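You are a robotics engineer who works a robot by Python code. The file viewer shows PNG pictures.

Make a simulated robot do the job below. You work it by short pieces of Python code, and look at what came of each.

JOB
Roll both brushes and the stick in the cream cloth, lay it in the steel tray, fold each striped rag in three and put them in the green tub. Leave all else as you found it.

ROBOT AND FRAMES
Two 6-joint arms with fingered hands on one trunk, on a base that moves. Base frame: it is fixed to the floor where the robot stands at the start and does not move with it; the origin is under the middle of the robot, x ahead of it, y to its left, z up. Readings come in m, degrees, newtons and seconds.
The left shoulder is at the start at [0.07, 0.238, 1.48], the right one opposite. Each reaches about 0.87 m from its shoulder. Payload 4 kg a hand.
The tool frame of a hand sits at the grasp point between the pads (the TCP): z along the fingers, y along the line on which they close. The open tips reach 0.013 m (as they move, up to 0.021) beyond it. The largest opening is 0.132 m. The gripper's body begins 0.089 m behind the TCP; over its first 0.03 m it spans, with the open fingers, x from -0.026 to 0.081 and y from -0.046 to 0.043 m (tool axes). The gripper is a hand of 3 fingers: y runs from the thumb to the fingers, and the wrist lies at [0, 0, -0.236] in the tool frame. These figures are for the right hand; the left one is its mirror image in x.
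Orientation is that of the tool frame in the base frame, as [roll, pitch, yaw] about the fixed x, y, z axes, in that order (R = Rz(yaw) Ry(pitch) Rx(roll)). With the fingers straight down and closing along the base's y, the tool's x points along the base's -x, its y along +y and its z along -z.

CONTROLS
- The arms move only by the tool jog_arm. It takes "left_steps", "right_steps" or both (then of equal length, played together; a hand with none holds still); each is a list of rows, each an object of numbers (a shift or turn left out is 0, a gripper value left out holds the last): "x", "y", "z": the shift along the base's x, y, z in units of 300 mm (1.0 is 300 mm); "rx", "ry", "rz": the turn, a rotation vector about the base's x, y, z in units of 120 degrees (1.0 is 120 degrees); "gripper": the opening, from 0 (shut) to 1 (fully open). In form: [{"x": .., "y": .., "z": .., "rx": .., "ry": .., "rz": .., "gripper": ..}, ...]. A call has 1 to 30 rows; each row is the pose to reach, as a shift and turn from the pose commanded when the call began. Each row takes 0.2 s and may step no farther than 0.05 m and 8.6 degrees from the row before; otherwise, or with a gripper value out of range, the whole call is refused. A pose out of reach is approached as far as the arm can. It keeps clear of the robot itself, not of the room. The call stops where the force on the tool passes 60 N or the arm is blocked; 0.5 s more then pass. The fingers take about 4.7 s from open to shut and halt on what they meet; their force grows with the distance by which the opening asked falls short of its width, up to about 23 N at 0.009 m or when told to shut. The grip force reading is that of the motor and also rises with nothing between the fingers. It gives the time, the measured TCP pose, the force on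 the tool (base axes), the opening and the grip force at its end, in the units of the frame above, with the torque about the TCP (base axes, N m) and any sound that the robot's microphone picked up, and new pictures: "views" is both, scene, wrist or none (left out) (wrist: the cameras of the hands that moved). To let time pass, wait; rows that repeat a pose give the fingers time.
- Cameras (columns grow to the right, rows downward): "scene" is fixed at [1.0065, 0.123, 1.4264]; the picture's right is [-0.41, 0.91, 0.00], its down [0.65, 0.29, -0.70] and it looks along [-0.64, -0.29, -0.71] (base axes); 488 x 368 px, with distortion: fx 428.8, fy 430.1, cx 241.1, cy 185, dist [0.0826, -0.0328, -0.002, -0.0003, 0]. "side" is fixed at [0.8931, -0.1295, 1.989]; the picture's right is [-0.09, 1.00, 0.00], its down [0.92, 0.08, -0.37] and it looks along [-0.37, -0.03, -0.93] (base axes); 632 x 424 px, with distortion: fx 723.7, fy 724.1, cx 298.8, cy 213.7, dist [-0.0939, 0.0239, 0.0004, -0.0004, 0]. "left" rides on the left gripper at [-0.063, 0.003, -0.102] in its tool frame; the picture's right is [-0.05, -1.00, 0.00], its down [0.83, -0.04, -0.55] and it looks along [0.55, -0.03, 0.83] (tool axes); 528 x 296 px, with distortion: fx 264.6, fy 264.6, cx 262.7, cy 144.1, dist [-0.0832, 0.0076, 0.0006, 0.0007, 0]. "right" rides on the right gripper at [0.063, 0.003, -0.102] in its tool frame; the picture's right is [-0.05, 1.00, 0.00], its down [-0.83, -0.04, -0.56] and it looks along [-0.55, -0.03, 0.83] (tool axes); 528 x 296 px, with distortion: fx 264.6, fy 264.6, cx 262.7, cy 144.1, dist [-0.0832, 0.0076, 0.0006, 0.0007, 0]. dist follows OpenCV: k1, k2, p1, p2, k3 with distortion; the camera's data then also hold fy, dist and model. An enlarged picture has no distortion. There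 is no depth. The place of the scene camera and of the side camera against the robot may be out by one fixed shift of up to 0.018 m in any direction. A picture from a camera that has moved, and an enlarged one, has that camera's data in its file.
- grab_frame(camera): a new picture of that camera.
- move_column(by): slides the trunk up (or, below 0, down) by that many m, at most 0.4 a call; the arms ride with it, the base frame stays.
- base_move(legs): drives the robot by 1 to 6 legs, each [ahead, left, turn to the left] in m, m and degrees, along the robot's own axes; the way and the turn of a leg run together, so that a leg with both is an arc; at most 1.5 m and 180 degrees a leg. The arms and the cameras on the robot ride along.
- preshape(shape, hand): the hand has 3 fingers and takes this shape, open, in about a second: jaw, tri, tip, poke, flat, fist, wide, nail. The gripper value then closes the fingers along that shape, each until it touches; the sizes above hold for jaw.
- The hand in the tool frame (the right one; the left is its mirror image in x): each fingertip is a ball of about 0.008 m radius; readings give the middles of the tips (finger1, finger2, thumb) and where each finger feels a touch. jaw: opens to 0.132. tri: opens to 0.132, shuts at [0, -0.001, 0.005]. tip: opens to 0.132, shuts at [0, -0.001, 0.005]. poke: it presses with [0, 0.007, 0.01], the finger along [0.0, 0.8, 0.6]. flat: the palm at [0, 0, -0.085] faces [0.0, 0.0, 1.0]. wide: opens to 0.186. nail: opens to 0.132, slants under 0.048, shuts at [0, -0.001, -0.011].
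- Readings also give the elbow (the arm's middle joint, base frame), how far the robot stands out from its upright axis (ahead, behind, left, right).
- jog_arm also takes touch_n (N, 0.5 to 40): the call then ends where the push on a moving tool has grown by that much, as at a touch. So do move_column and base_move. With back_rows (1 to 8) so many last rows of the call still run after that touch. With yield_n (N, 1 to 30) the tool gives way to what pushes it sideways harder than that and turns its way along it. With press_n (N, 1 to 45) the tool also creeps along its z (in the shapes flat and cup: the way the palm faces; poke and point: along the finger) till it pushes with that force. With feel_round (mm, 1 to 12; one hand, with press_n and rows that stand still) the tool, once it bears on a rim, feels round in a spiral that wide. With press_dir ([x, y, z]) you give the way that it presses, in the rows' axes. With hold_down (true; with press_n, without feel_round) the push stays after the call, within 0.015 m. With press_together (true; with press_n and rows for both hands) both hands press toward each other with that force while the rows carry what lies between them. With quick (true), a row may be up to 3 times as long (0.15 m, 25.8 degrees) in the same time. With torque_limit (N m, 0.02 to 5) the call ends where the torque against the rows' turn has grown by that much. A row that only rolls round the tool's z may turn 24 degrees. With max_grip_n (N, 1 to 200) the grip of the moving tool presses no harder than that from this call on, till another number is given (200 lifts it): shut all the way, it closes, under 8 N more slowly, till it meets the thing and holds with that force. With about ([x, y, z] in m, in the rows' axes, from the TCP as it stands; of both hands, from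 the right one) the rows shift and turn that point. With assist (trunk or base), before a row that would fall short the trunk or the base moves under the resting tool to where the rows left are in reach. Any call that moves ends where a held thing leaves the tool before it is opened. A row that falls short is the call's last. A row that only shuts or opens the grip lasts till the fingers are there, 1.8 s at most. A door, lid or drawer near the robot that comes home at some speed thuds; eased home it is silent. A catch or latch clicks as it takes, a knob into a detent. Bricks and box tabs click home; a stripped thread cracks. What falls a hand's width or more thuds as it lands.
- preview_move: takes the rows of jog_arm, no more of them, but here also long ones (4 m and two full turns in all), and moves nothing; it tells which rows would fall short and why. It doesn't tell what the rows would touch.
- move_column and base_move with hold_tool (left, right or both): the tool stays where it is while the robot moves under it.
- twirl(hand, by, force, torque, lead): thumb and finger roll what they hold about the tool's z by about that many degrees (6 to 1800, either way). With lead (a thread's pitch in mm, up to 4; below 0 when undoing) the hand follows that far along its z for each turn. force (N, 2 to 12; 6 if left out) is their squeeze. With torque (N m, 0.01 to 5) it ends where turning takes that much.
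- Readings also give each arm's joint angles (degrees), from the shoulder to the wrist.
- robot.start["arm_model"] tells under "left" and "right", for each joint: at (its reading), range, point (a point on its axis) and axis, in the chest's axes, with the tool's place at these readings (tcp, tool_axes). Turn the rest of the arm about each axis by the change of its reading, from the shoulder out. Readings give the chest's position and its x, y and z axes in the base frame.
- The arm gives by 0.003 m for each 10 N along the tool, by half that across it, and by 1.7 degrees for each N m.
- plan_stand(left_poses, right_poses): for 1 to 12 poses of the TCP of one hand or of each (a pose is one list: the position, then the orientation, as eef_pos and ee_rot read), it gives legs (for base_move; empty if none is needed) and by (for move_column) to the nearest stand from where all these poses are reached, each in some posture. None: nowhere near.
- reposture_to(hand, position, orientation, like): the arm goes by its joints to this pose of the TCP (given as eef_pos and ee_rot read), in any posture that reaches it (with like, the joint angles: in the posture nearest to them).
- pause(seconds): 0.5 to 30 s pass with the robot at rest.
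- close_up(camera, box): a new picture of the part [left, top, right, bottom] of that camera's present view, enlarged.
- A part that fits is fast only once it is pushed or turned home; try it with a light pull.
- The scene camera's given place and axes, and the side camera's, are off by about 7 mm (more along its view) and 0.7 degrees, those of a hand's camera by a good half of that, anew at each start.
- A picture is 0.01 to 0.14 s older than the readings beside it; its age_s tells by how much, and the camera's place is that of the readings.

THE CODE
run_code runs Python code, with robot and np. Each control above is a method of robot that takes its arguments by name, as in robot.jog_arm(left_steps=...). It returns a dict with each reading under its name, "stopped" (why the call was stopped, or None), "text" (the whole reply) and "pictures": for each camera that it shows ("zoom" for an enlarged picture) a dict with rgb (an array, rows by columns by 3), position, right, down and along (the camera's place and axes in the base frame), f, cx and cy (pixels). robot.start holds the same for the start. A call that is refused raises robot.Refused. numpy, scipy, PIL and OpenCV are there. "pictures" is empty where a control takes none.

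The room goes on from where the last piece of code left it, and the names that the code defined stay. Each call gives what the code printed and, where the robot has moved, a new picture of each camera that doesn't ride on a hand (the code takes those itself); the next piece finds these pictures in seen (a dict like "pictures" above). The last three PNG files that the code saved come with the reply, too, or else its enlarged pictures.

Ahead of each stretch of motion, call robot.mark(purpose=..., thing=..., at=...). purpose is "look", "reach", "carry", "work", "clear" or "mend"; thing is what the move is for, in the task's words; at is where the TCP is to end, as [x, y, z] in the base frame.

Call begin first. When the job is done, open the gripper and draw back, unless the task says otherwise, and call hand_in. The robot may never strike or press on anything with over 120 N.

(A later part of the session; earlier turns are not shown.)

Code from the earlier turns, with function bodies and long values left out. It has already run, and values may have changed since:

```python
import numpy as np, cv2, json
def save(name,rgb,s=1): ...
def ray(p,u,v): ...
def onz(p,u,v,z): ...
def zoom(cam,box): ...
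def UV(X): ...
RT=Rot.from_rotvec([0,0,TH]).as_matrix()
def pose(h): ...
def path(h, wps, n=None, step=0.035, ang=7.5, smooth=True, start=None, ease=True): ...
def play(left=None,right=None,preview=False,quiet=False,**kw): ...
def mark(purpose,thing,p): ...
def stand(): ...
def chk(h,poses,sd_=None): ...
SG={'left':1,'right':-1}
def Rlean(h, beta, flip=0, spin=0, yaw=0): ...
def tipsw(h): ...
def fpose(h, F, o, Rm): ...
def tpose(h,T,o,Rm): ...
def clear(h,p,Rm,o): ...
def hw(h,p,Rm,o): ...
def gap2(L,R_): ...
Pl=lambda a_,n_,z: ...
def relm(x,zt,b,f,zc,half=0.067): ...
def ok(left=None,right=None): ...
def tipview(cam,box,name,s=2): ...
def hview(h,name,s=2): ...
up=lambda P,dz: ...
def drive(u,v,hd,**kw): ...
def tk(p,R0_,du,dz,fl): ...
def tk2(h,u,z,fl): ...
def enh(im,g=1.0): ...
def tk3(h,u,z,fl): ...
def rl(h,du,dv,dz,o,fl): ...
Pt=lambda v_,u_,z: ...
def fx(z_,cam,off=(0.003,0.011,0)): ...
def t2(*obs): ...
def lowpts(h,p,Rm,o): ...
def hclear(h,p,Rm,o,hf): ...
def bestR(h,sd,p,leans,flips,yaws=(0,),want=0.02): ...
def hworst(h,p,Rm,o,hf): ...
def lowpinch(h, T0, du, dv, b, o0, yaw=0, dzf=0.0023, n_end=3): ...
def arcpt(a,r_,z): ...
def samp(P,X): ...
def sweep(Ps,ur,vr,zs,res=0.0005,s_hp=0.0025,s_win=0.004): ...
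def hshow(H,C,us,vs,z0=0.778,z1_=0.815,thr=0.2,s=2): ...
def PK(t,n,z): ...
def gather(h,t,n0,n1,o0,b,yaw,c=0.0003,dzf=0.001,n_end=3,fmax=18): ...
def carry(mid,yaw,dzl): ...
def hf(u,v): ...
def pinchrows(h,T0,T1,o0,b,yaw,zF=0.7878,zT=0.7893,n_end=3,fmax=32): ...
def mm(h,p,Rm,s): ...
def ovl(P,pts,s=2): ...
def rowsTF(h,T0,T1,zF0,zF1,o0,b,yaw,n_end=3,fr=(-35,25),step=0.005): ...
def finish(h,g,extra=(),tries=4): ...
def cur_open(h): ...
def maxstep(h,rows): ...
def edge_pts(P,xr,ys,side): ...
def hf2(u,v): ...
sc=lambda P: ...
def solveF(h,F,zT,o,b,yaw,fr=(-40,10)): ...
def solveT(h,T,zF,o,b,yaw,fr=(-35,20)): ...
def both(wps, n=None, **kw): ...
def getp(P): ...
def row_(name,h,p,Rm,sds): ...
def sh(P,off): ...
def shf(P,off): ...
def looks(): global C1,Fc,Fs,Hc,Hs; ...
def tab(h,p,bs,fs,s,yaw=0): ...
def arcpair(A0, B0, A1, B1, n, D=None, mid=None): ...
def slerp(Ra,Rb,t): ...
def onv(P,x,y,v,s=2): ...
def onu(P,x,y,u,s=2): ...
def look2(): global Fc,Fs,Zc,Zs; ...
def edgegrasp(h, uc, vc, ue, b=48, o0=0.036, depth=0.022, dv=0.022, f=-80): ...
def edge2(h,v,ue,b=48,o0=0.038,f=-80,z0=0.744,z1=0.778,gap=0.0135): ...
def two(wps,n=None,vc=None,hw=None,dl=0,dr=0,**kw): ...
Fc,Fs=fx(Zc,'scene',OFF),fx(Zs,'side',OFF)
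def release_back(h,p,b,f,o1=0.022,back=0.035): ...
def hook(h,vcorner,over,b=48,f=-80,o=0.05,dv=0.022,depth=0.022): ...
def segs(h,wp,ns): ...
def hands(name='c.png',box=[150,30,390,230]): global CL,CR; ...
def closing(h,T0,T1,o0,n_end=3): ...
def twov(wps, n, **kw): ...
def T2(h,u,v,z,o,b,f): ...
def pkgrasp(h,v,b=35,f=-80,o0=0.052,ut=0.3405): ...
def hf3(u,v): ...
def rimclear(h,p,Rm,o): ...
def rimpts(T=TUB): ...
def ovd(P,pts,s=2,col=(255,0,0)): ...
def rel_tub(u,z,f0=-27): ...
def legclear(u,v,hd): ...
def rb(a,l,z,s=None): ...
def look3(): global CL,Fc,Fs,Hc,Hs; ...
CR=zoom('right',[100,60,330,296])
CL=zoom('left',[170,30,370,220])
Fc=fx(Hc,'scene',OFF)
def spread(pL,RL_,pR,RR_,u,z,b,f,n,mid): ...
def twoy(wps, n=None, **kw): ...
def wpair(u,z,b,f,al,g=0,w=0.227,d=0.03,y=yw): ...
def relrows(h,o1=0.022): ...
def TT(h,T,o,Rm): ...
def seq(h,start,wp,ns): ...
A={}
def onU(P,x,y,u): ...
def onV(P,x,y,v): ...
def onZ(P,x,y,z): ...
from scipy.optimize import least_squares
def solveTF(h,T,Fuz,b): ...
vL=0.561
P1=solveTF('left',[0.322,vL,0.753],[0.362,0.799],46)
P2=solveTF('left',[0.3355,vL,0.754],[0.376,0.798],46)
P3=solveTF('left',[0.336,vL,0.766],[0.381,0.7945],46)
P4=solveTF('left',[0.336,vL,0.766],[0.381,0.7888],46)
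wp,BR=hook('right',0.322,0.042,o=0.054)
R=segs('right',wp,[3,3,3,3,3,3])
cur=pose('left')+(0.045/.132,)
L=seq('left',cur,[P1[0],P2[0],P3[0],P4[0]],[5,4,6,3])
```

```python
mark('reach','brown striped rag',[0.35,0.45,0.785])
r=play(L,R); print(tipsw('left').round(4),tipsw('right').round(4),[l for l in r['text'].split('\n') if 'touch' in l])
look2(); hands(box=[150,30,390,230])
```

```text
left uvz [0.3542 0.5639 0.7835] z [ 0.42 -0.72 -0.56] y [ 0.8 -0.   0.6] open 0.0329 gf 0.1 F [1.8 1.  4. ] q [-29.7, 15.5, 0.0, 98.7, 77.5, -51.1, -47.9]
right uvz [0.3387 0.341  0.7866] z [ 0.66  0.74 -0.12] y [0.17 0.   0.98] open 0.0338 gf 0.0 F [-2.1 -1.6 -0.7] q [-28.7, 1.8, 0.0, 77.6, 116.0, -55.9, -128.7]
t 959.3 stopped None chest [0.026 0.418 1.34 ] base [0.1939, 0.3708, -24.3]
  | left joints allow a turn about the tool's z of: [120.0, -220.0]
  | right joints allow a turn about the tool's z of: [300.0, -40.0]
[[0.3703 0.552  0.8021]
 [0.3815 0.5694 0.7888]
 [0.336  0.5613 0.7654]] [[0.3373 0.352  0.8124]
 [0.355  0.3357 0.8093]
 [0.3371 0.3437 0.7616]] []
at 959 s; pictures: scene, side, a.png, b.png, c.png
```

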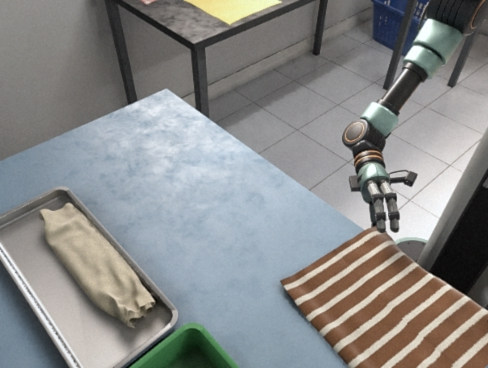

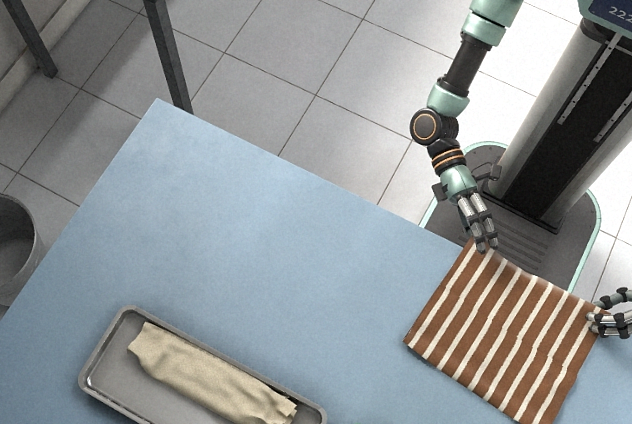

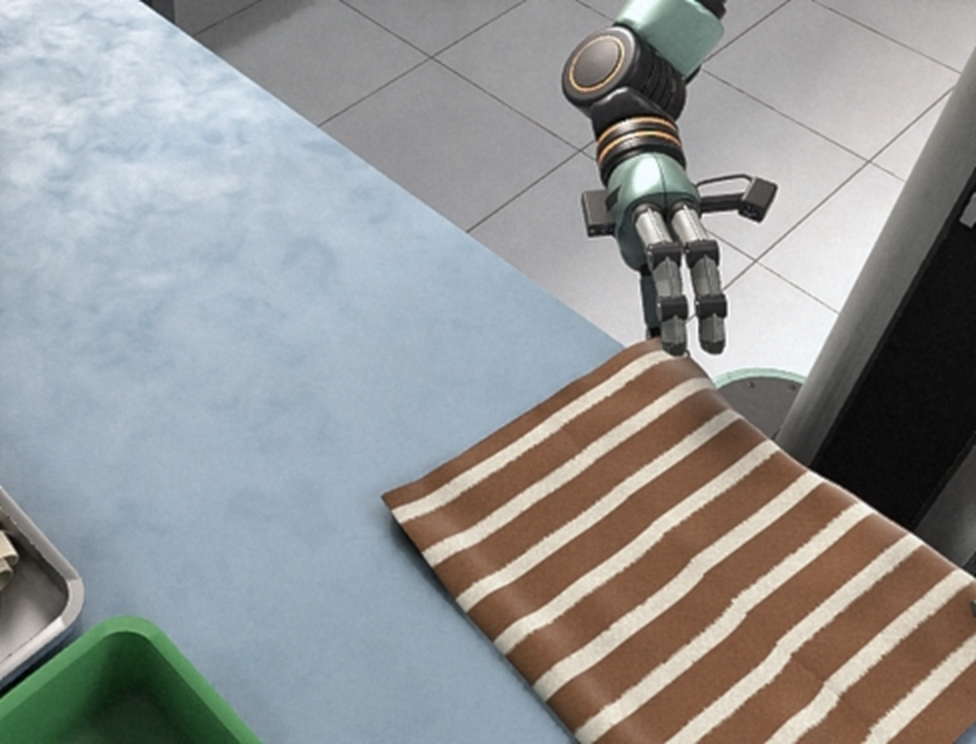

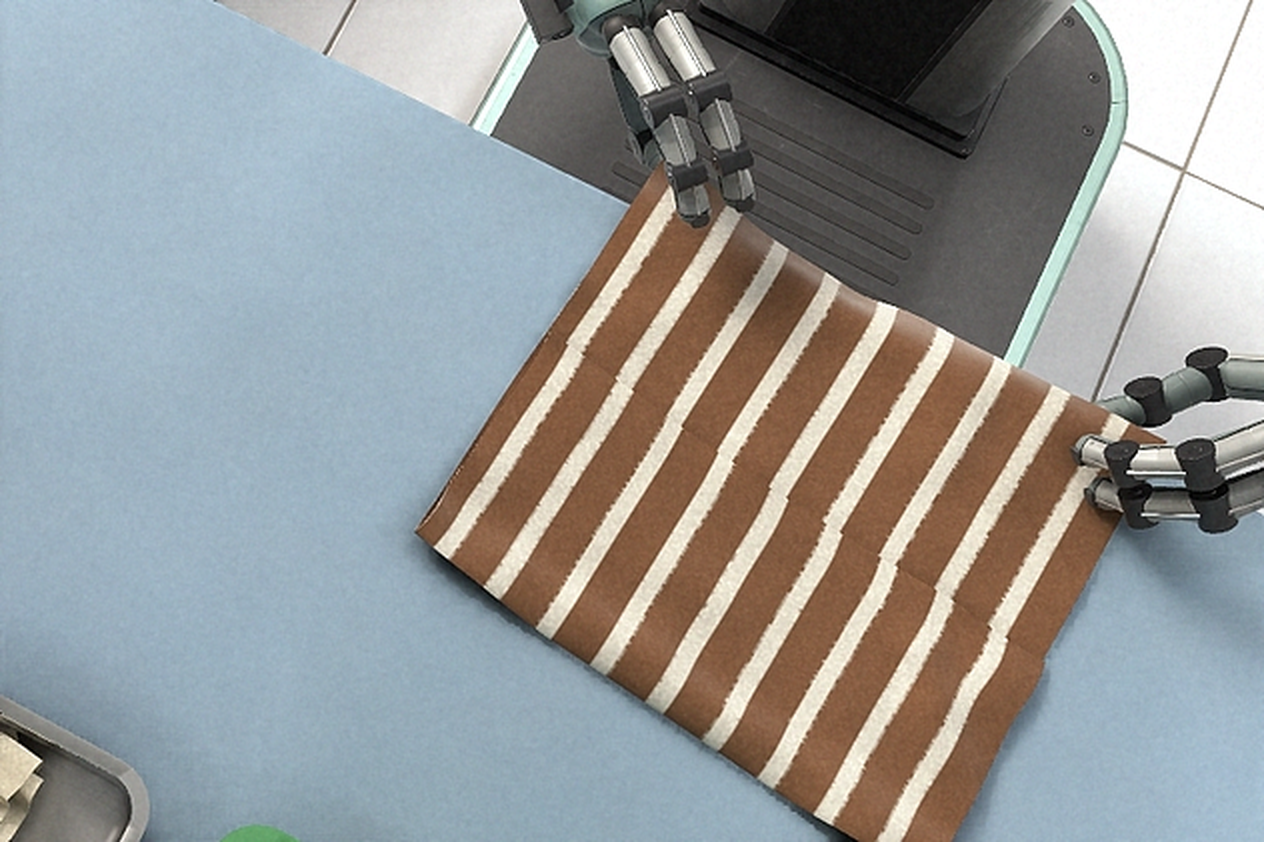

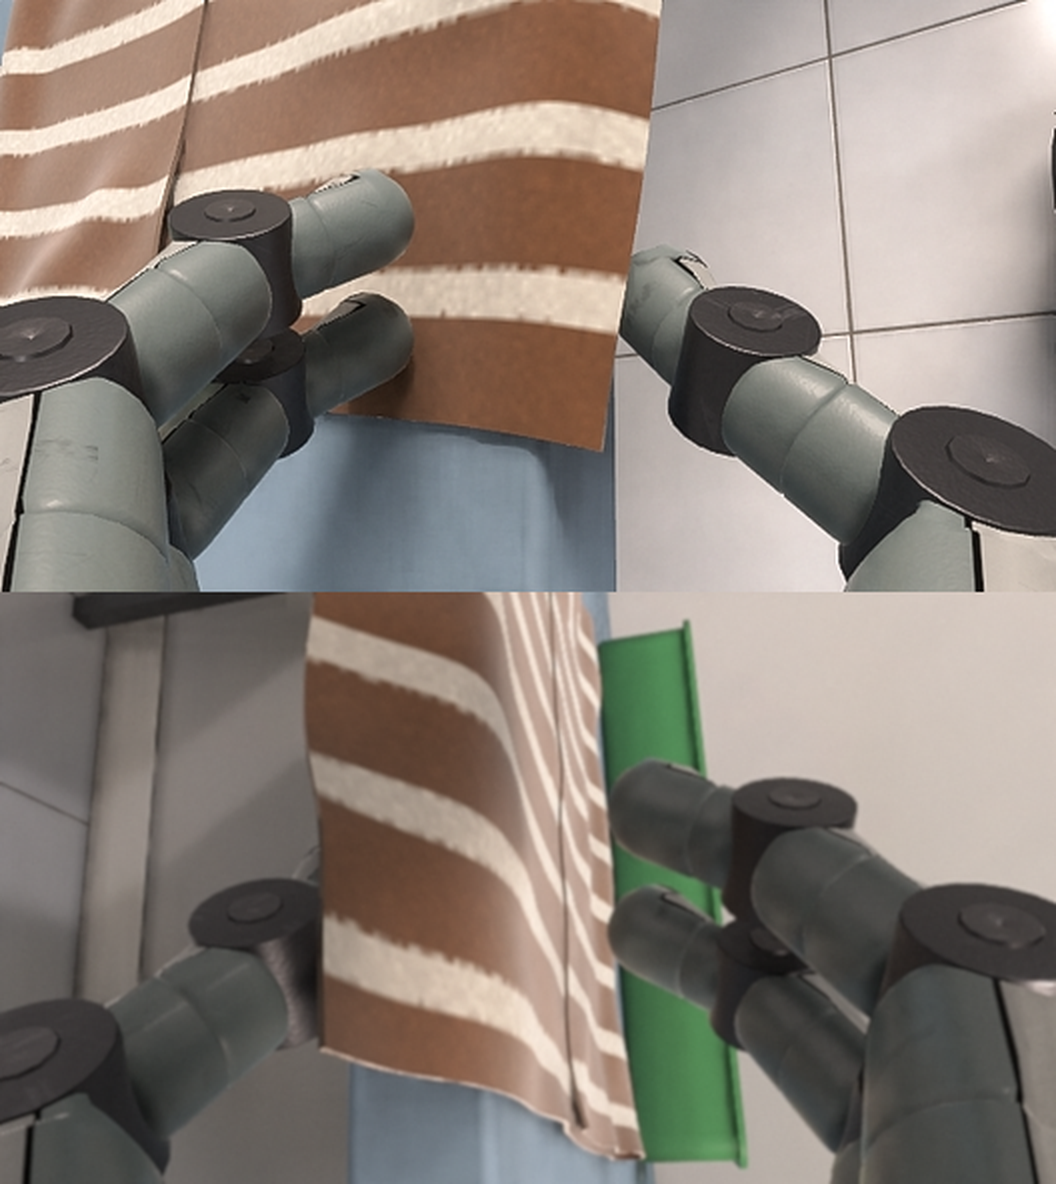

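```python
Q=[solveTF('left',T,F_,46) for T,F_ in [([0.3372,vL,0.769],[0.381,0.7882]),([0.3375,vL,0.772],[0.381,0.7878]),([0.3372,vL,0.772],[0.377,0.7878]),([0.337,vL,0.772],[0.3725,0.7878]),([0.3365,vL,0.772],[0.368,0.7878]),([0.336,vL,0.772],[0.364,0.788])]]
print([q[1:3] for q in Q])
L=[q[0] for q in Q]+[T2('left',0.3365,vL,0.7745,0.010,46,-51),T2('left',0.337,vL,0.777,0.005,47,-57),T2('left',0.337,vL,0.7785,0.0,47,-63),T2('left',0.337,vL,0.7795,0.0,48,-69),T2('left',0.337,vL,0.78,0.0,48,-74),T2('left',0.336,vL,0.78,0.0,48,-78)]
R=BR+[BR[-1]]*(len(L)-len(BR))
print(maxstep('left',L),maxstep('right',R),[round(clear('left',p+[0.011,0,0],Rm,g*.132)*1000,1) for p,Rm,g in L],[round(g*.132,4) for p,Rm,g in R])
mark('reach','brown striped rag',[0.338,0.45,0.788])
r=play(L,R); print(tipsw('left').round(4),tipsw('right').round(4),[l for l in r['text'].split('\n') if 'touch' in l])
look2(); hands(box=[150,30,390,230])
```

```text
[(np.float64(0.0299), np.float64(-34.9)), (np.float64(0.0283), np.float64(-31.6)), (np.float64(0.0248), np.float64(-34.2)), (np.float64(0.0207), np.float64(-37.9)), (np.float64(0.017), np.float64(-42.0)), (np.float64(0.0139), np.float64(-46.6))]
(0.0029, 6.08) (0.0028, 0.09) [-1.3, -1.7, -1.7, -1.7, -1.7, -1.5, 0.1, 0.8, -0.1, 2.2, 2.2, 3.2] [0.0284, 0.0228, 0.0172, 0.0116, 0.006, 0.0004, 0.0, 0.0, 0.0, 0.0, 0.0, 0.0]
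left uvz [0.3352 0.5637 0.7886] z [ 0.66 -0.74 -0.14] y [ 0.2  -0.    0.98] open 0.0047 gf 7.4 F [ 2.7 -0.   3.4] q [-30.5, 11.9, 0.0, 78.2, 125.8, -56.3, -127.2]
right uvz [0.3343 0.3409 0.7865] z [ 0.66  0.74 -0.12] y [0.17 0.   0.98] open 0.0 gf 16.0 F [-2.2 -1.7  0.8] q [-29.2, 1.8, 0.0, 77.7, 116.3, -56.0, -129.2]
t 962.3 stopped None chest [0.026 0.418 1.34 ] base [0.1939, 0.3708, -24.3]
  | left joints allow a turn about the tool's z of: [40.0, -300.0]
  | right joints allow a turn about the tool's z of: [300.0, -40.0]
[[0.3297 0.5532 0.7965]
 [0.3481 0.5685 0.7932]
 [0.3351 0.5623 0.7827]] [[0.3309 0.3543 0.7925]
 [0.3477 0.3372 0.789 ]
 [0.3359 0.344  0.7778]] []
at 962 s; pictures: scene, side, a.png, b.png, c.png
```

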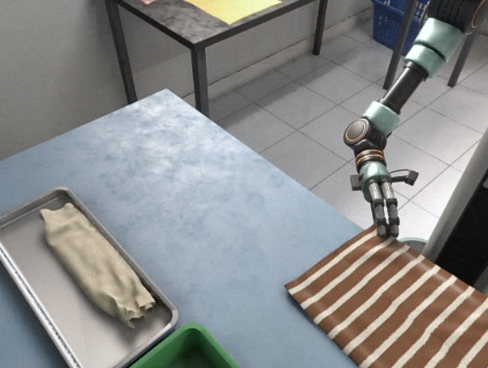

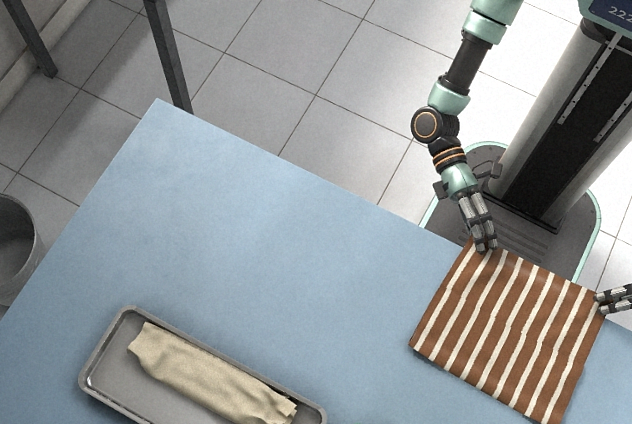

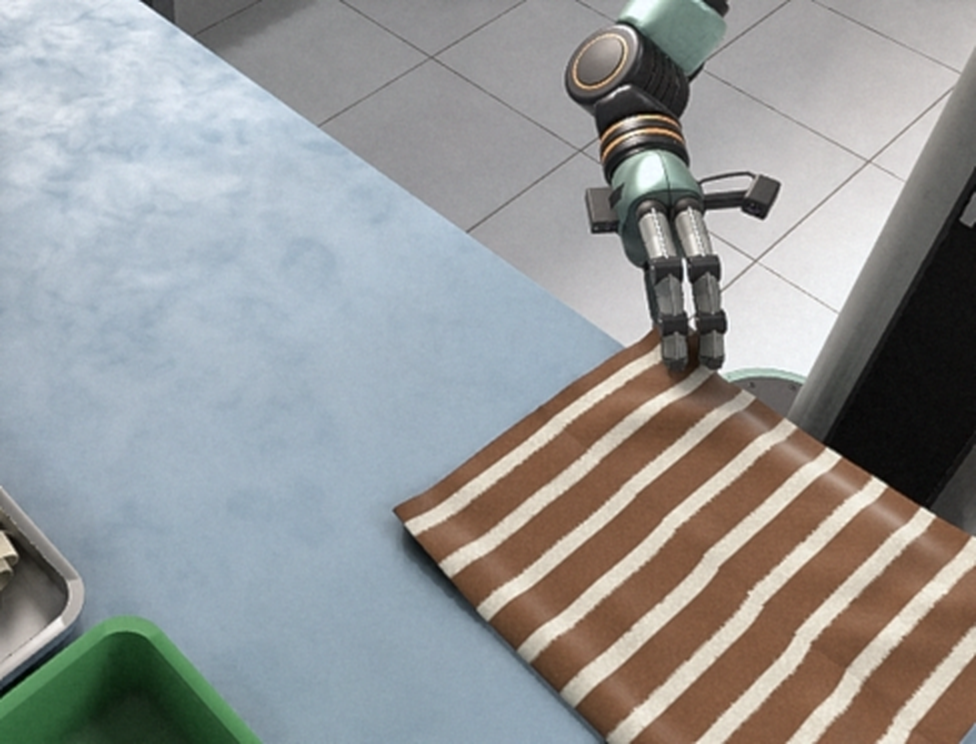

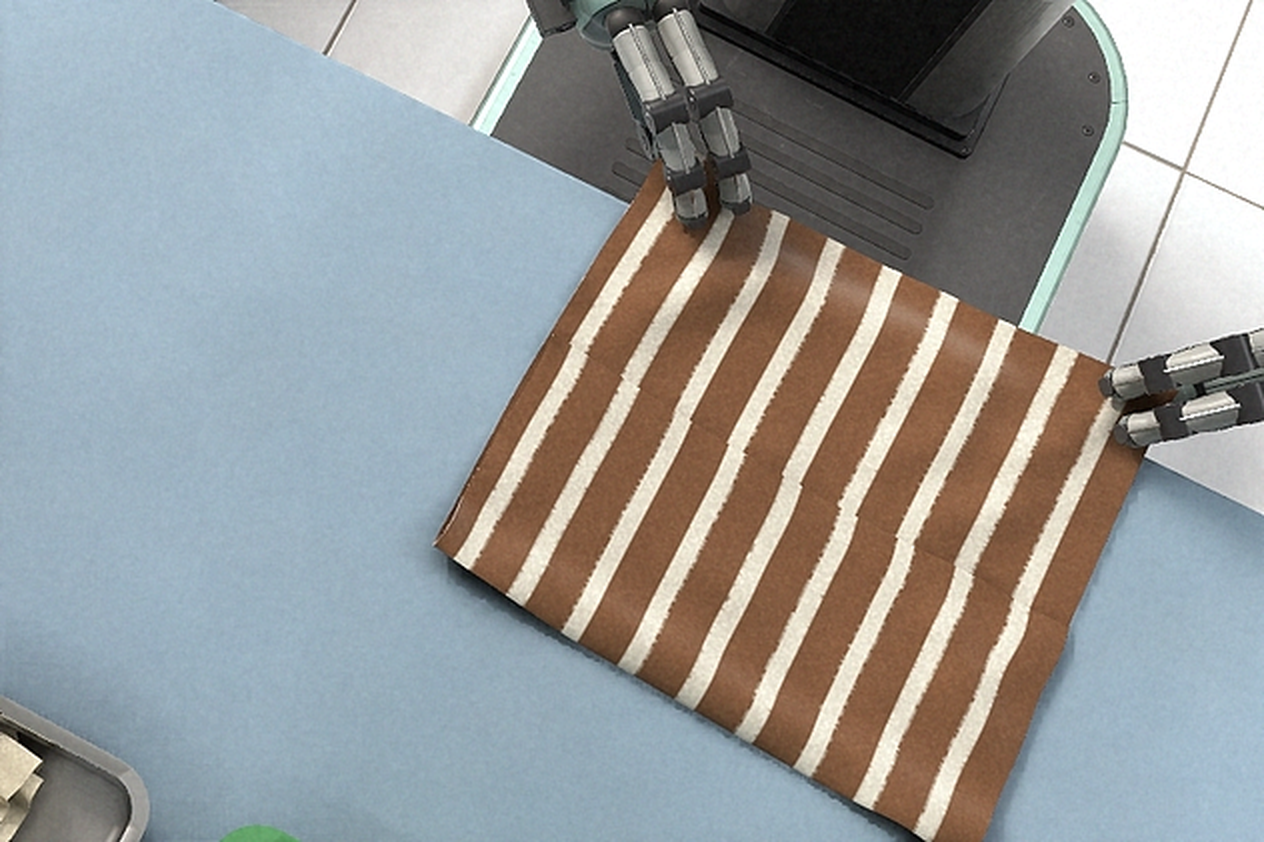

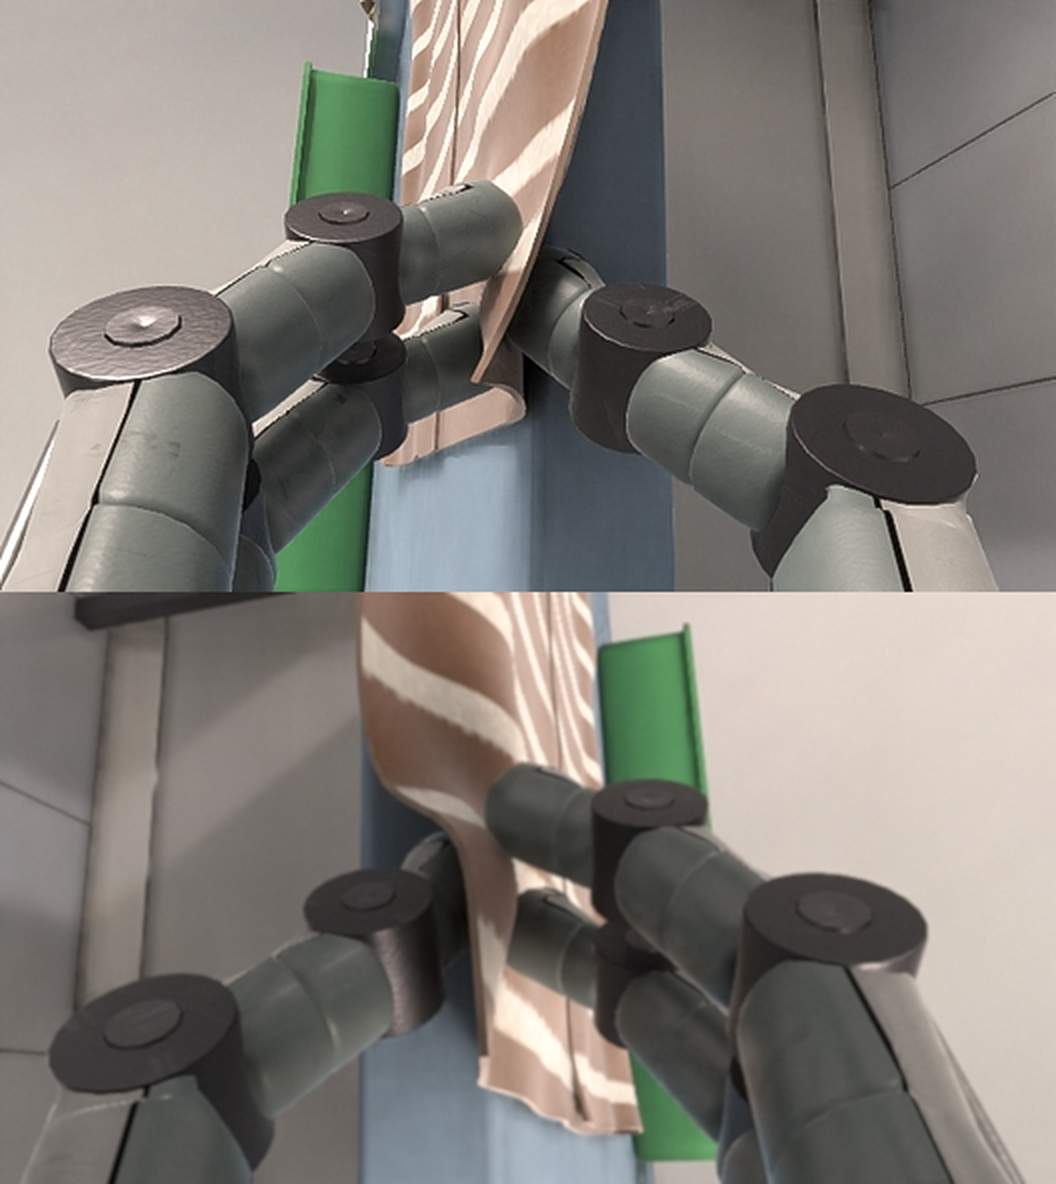

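```python
print('near edge',[onZ(Fs,x,y,0.78) for x,y in [(780,212),(892,268),(1008,321),(1070,348)]],t2((Fs,780,212),(Fc,745,393)),t2((Fs,948,294),(Fc,878,480)))
print('flap edge',[onZ(Fs,x,y,0.784) for x,y in [(560,337),(695,422),(858,512),(1070,625)]])
print('fold',[onZ(Fs,x,y,0.788) for x,y in [(434,545),(630,672),(805,775),(925,840)]])
print('sides',[onZ(Fs,x,y,0.782) for x,y in [(627,207),(500,425),(1142,460),(1070,625),(995,825)]])
```

```text
near edge [array([0.3252, 0.3805, 0.78  ]), array([0.3261, 0.4405, 0.78  ]), array([0.3245, 0.5007, 0.78  ]), array([0.3231, 0.5323, 0.78  ])] (array([0.3186, 0.3813, 0.7629]), array([0.0014, 0.0014])) (array([0.3203, 0.4716, 0.7677]), array([0.0004, 0.0004]))
flap edge [array([0.4384, 0.3102, 0.784 ]), array([0.4463, 0.385 , 0.784 ]), array([0.4498, 0.4704, 0.784 ]), array([0.4525, 0.5776, 0.784 ])]
fold [array([0.5614, 0.2995, 0.788 ]), array([0.5717, 0.4046, 0.788 ]), array([0.5763, 0.4935, 0.788 ]), array([0.577 , 0.5521, 0.788 ])]
sides [array([0.3601, 0.3121, 0.782 ]), array([0.4918, 0.3029, 0.782 ]), array([0.3605, 0.5814, 0.782 ]), array([0.4518, 0.5781, 0.782 ]), array([0.5542, 0.5792, 0.782 ])]
at 962 s; pictures: none, as the robot has not moved
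```

```python
vl,vr=0.5637,0.3409
def fold2(vl,vr,lenL,lenR,hu=0.335):
    out={}
    for h,v,ln in (('left',vl,lenL),('right',vr,lenR)):
        wp=[(np.array([hu-ln-0.001,v,0.80]),Rlean(h,49,-79),0)]
        for ang,dr,b,f in ((144.6,-0.003,53,-58),(111.5,-0.007,55,-28),(75.8,-0.014,54,2),(45.5,-0.019,54,26)):
            wp.append((np.array([hu+(ln+dr)*np.cos(np.radians(ang)),v,0.785+(ln+dr)*np.sin(np.radians(ang))]),Rlean(h,b,f),0))
        wp.append((np.array([hu+np.sqrt((ln-0.021)**2-0.038**2),v,0.823]),Rlean(h,54,45),0))
        out[h]=wp
    return out
Wp=fold2(vl,vr,0.119,0.109)
for h in Wp: print(h,[w[0].round(3).tolist() for w in Wp[h]],[mm(h,w[0],w[1],stand()) for w in Wp[h]],[round(clear(h,w[0]+[0.008,0,0],w[1],0)*1000) for w in Wp[h]])
L=path('left',[Wp['left'][0]],7); R=path('right',[Wp['right'][0]],7)
mark('work','brown striped rag',[0.22,0.452,0.80])
r=play(L,R)
look2()
```

```text
left [[0.215, 0.564, 0.8], [0.24, 0.564, 0.852], [0.294, 0.564, 0.889], [0.361, 0.564, 0.887], [0.405, 0.564, 0.856], [0.425, 0.564, 0.823]] ['  83s', '  55s', '  30r', '  65r', '  44w', '  22w'] [117, 112, 102, 84, 52, 14]
right [[0.225, 0.341, 0.8], [0.249, 0.341, 0.846], [0.298, 0.341, 0.88], [0.358, 0.341, 0.877], [0.398, 0.341, 0.849], [0.414, 0.341, 0.823]] ['  78a', '  70s', '  43r', '  76r', '  44w', '  30w'] [108, 102, 92, 75, 45, 14]
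left uvz [0.2152 0.5641 0.7999] z [ 0.64 -0.76 -0.12] y [0.19 0.   0.98] open 0.0047 gf 7.4 F [ 2.8 -0.1  3.2] q [-45.2, 13.0, 0.0, 82.0, 132.8, -62.3, -138.9]
right uvz [0.2255 0.341  0.8   ] z [ 0.64  0.76 -0.12] y [ 0.19 -0.    0.98] open 0.0 gf 15.9 F [-2.2 -1.3 -0.4] q [-43.8, 2.6, 0.0, 84.1, 120.6, -60.1, -136.5]
t 965.0 stopped None chest [0.025 0.418 1.34 ] base [0.1939, 0.3708, -24.3]
  | left joints allow a turn about the tool's z of: [30.0, -310.0]
  | right joints allow a turn about the tool's z of: [300.0, -30.0]
at 965 s; pictures: scene, side, a.png, b.png
```

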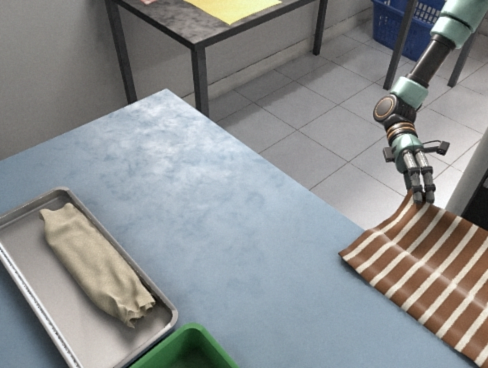

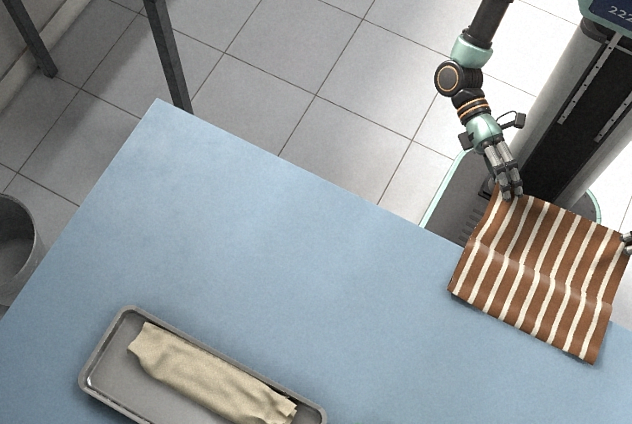

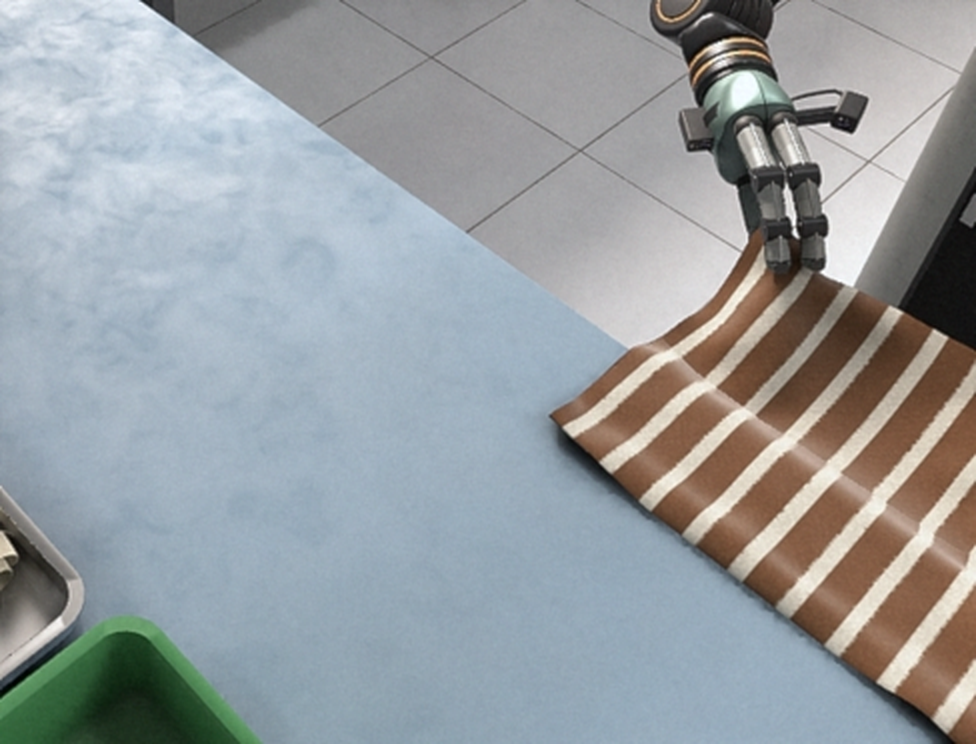

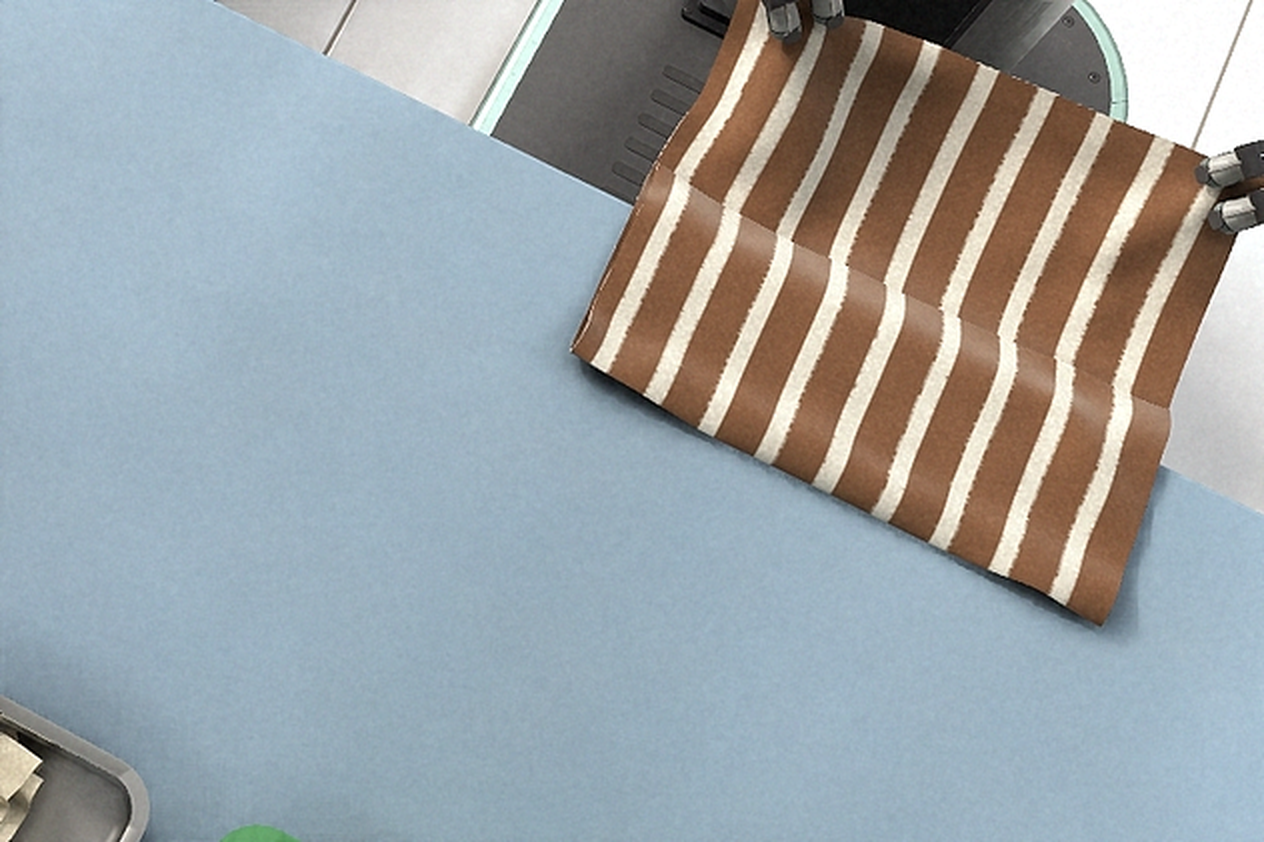

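```python
print('flap edge',[t2((Fs,*a),(Fc,*b)) for a,b in [((682,178),(672,353)),((784,238),(752,412)),((895,290),(838,468))]],[onZ(Fs,x,y,0.772) for x,y in [(657,165),(895,290),(1065,362),(1170,408)]])
print('fold',[onZ(Fs,x,y,0.788) for x,y in [(570,350),(822,492),(1103,626)]])
```

```text
flap edge [(array([0.325 , 0.3303, 0.7619]), array([0.0015, 0.0015])), (array([0.3273, 0.3904, 0.7593]), array([0.0009, 0.0009])), (array([0.328 , 0.4495, 0.7633]), array([0.001, 0.001]))] [array([0.3279, 0.3169, 0.772 ]), array([0.3325, 0.4473, 0.772 ]), array([0.3274, 0.5344, 0.772 ]), array([0.325 , 0.5875, 0.772 ])]
fold [array([0.4435, 0.317 , 0.788 ]), array([0.4504, 0.4511, 0.788 ]), array([0.447 , 0.5902, 0.788 ])]
at 965 s; pictures: none, as the robot has not moved
```

```python
Wp=fold2(vl,vr,0.119,0.109,hu=0.328)
A={}
for h in Wp:
    w=Wp[h][1:]; w[0]=(w[0][0]+[0.002,0,0],w[0][1],0)
    A[h]=segs(h,w,[4,4,4,4,3]); print(chk(h,A[h]),maxstep(h,A[h]))
mark('work','brown striped rag',[0.412,0.452,0.823])
r=play(A['left'],A['right'])
look2(); hands(box=[100,30,430,296])
```

```text
(0.021, 'wrist', 18) (0.0167, 7.52)
(0.029, 'wrist', 18) (0.0152, 7.52)
left uvz [0.4192 0.5635 0.8225] z [-0.41 -0.81 -0.42] y [ 0.71  0.   -0.7 ] open 0.0037 gf 6.9 F [0.9 1.  3.4] q [18.7, 11.2, 0.0, 52.1, 64.7, -110.0, 17.8]
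right uvz [0.4076 0.3407 0.822 ] z [-0.42  0.81 -0.42] y [ 0.71 -0.   -0.71] open 0.0 gf 15.9 F [-0.9 -2.9  1.6] q [16.1, 2.8, 0.0, 57.1, 59.2, -107.9, 22.3]
t 970.0 stopped None chest [0.028 0.418 1.34 ] base [0.1939, 0.3708, -24.3]
  | left joints allow a turn about the tool's z of: [190.0, -150.0]
  | right joints allow a turn about the tool's z of: [150.0, -190.0]
at 970 s; pictures: scene, side, a.png, b.png, c.png
```

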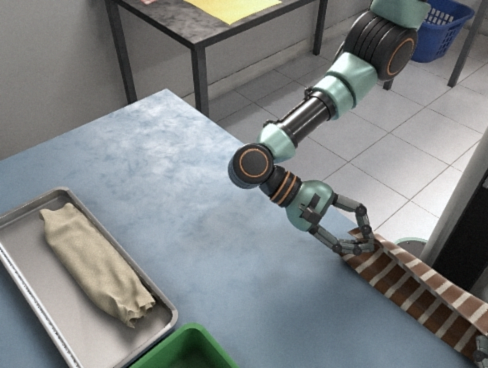

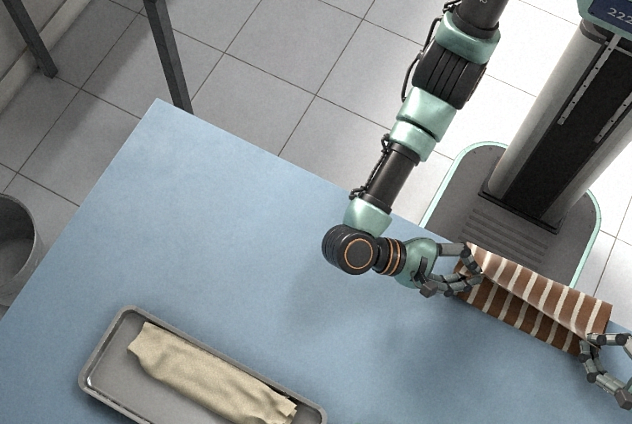

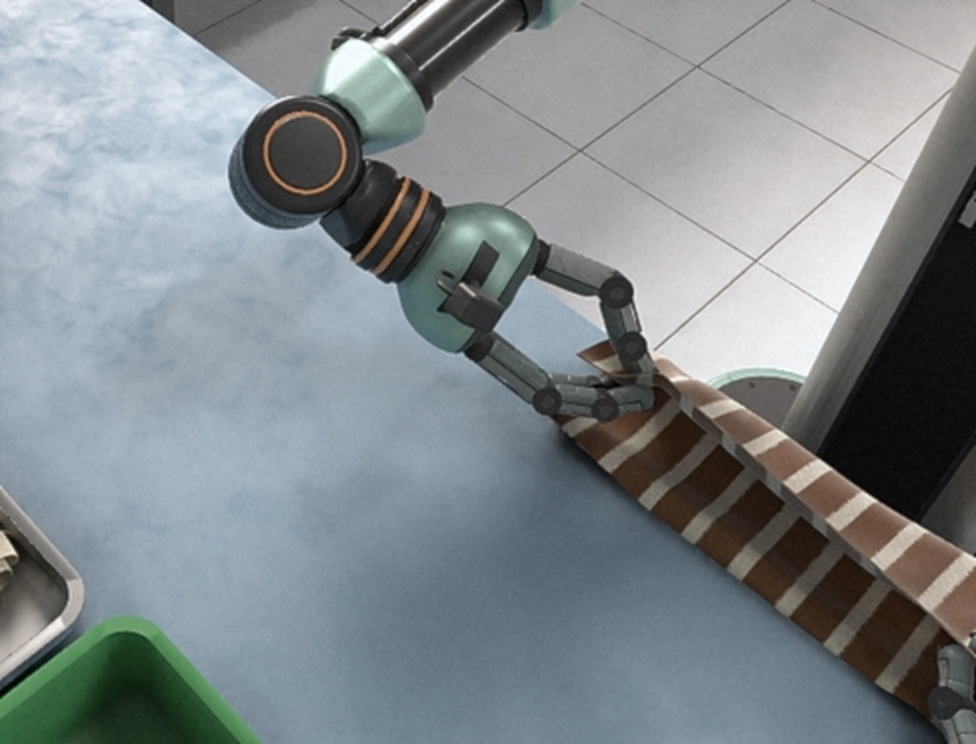

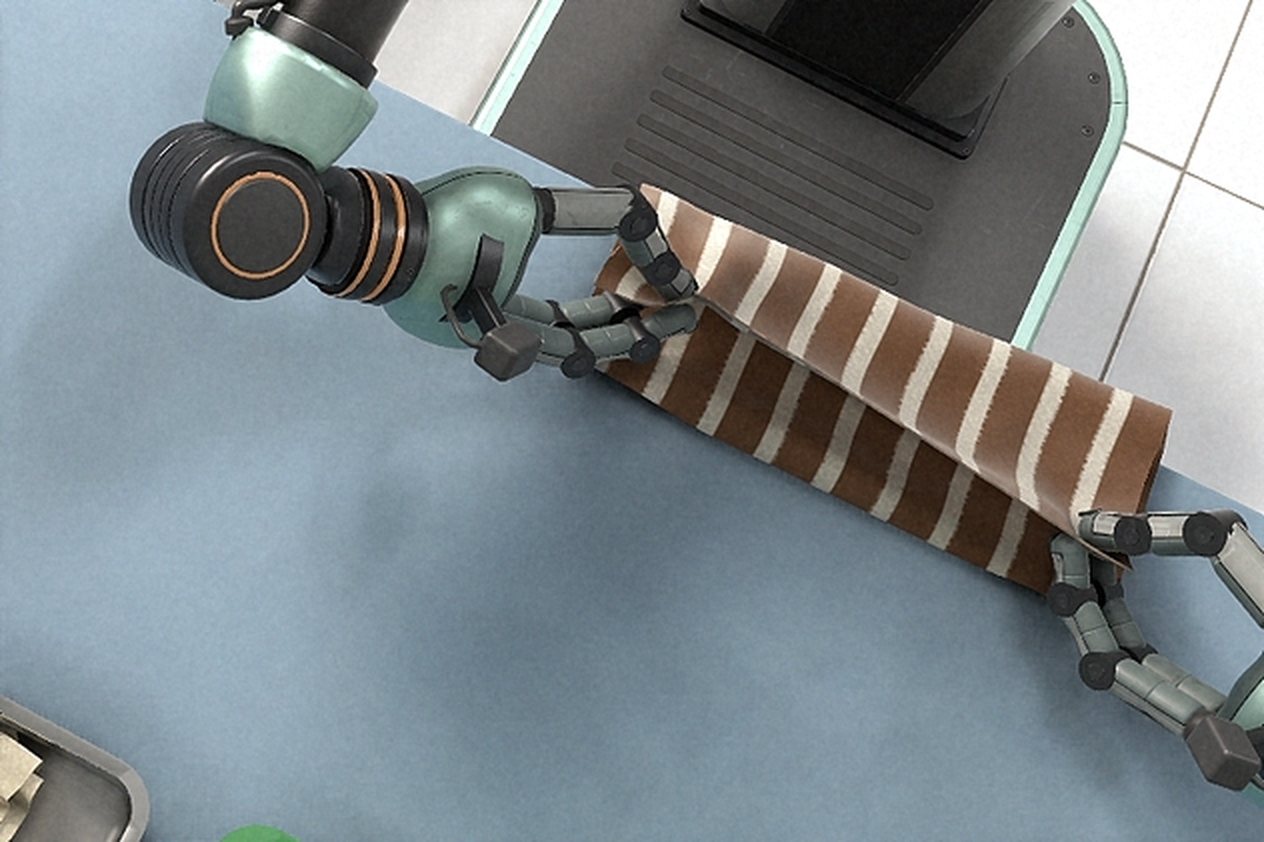

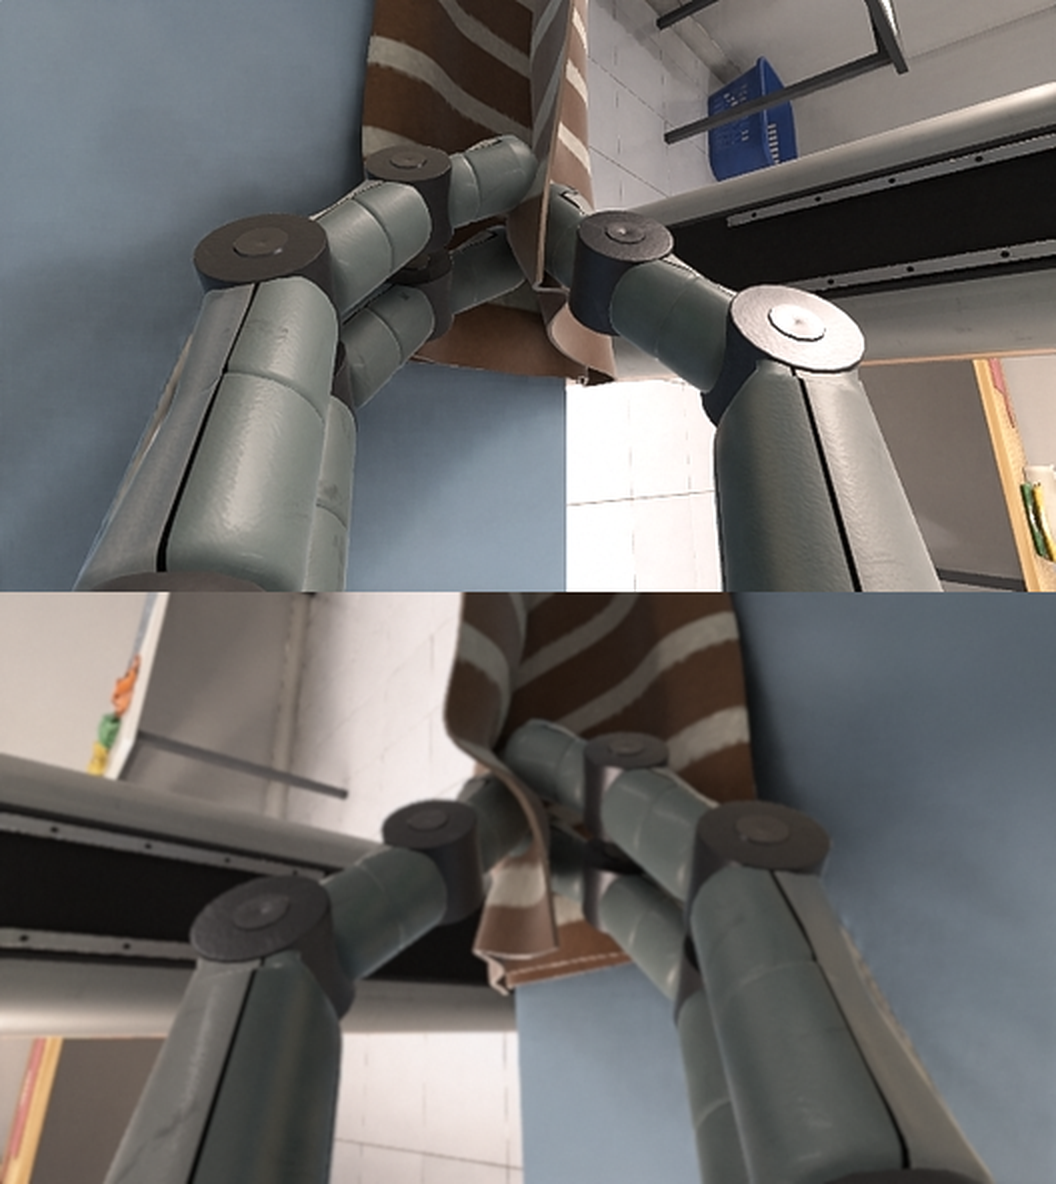

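```python
print([onZ(Fs,x,y,0.775) for x,y in [(642,183),(780,242),(945,320),(1170,410)]])
print([t2((Fs,*a),(Fc,*b)) for a,b in [((665,192),(667,363)),((780,243),(776,432)),((890,293),(862,497))]])
Z1=zoom('right',[215,150,305,215]); Z2=zoom('left',[245,140,335,205])
save('a.png',Z1['rgb'],2); save('b.png',Z2['rgb'],2)
```

```text
[array([0.3418, 0.3139, 0.775 ]), array([0.3377, 0.3871, 0.775 ]), array([0.3366, 0.4742, 0.775 ]), array([0.3273, 0.587 , 0.775 ])]
[(array([0.3297, 0.3284, 0.7526]), array([0.0016, 0.0016])), (array([0.3133, 0.3986, 0.7319]), array([0.0085, 0.0085])), (array([0.3076, 0.4604, 0.7219]), array([0.0082, 0.0082]))]
at 970 s; pictures: a.png, b.png
```

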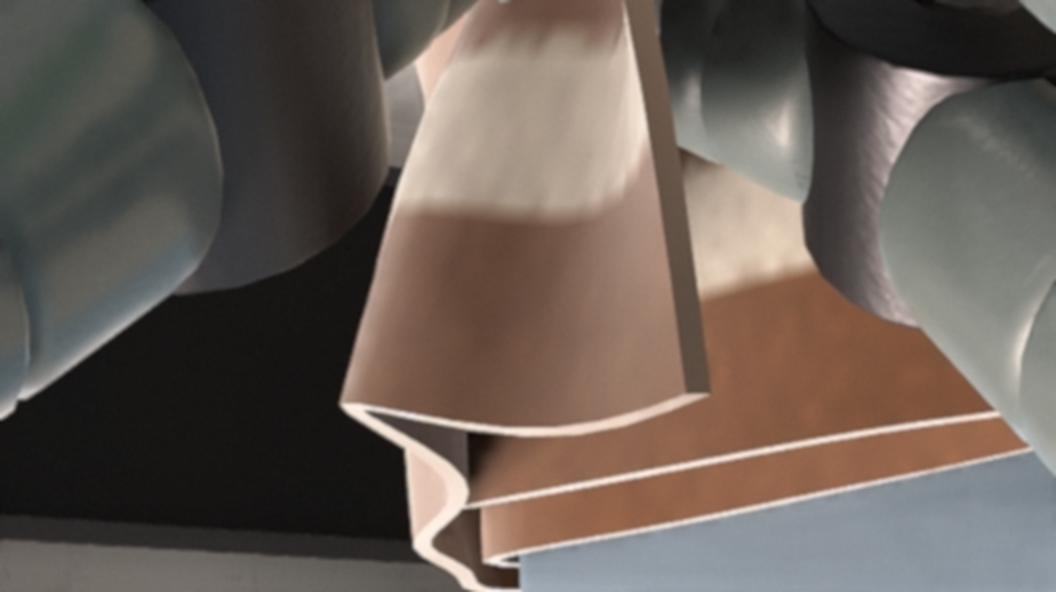

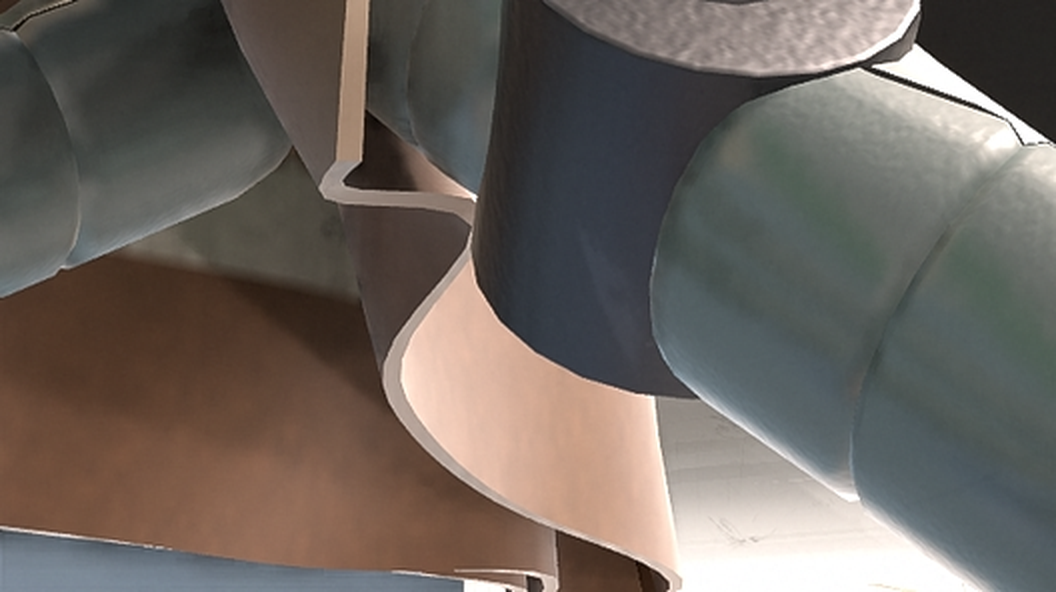

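```python
A={}
for h in ('left','right'):
    p,Rm=pose(h); s=SG[h]; F0=p-fpose(h,np.zeros(3),0,Rm); rows=[]
    for i in range(4):
        o=0.0055*(i+1); rows.append((fpose(h,F0+[0,0,0.0003*(i+1)],o,Rm),Rm,o/.132))
    R2=Rlean(h,52,36); R3=Rlean(h,50,20)
    wp=[(fpose(h,F0+[0.008,s*0.018,0.001],0.028,Rm),Rm,0.028/.132),(fpose(h,F0+[0.014,s*0.05,0.003],0.036,R2),R2,0.036/.132),(fpose(h,F0+[0.005,s*0.075,0.02],0.044,R3),R3,0.044/.132)]
    A[h]=rows+seq(h,rows[-1],wp,[2,2,2]); print(h,chk(h,A[h]),maxstep(h,A[h]),[round(clear(h,p+[0.008,0,0],Rm,g*.132)*1000) for p,Rm,g in A[h]])
mark('clear','brown striped rag',[0.40,0.452,0.85])
r=play(A['left'],A['right'])
look2()
```

```text
left (0.014, 'wrist', 5) (0.017, 8.06) [15, 15, 16, 17, 17, 17, 20, 21, 29, 38]
right (0.02, 'wrist', 5) (0.017, 8.06) [14, 15, 16, 16, 17, 17, 20, 21, 29, 38]
left uvz [0.3962 0.6384 0.8502] z [-0.22 -0.76 -0.61] y [ 0.94  0.   -0.34] open 0.0425 gf 0.0 F [1.4 1.  3.3] q [1.7, 25.2, 0.0, 82.2, 75.3, -101.6, 9.5]
right uvz [0.3843 0.2663 0.8497] z [-0.22  0.76 -0.61] y [ 0.94  0.   -0.34] open 0.0422 gf 0.1 F [-1.5 -2.8  0.6] q [0.0, 14.5, 0.0, 88.6, 65.7, -102.7, 13.6]
t 972.5 stopped None chest [0.026 0.418 1.34 ] base [0.1938, 0.3708, -24.3]
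  | left joints allow a turn about the tool's z of: [180.0, -160.0]
  | right joints allow a turn about the tool's z of: [150.0, -180.0]
at 972 s; pictures: scene, side, a.png, b.png
```

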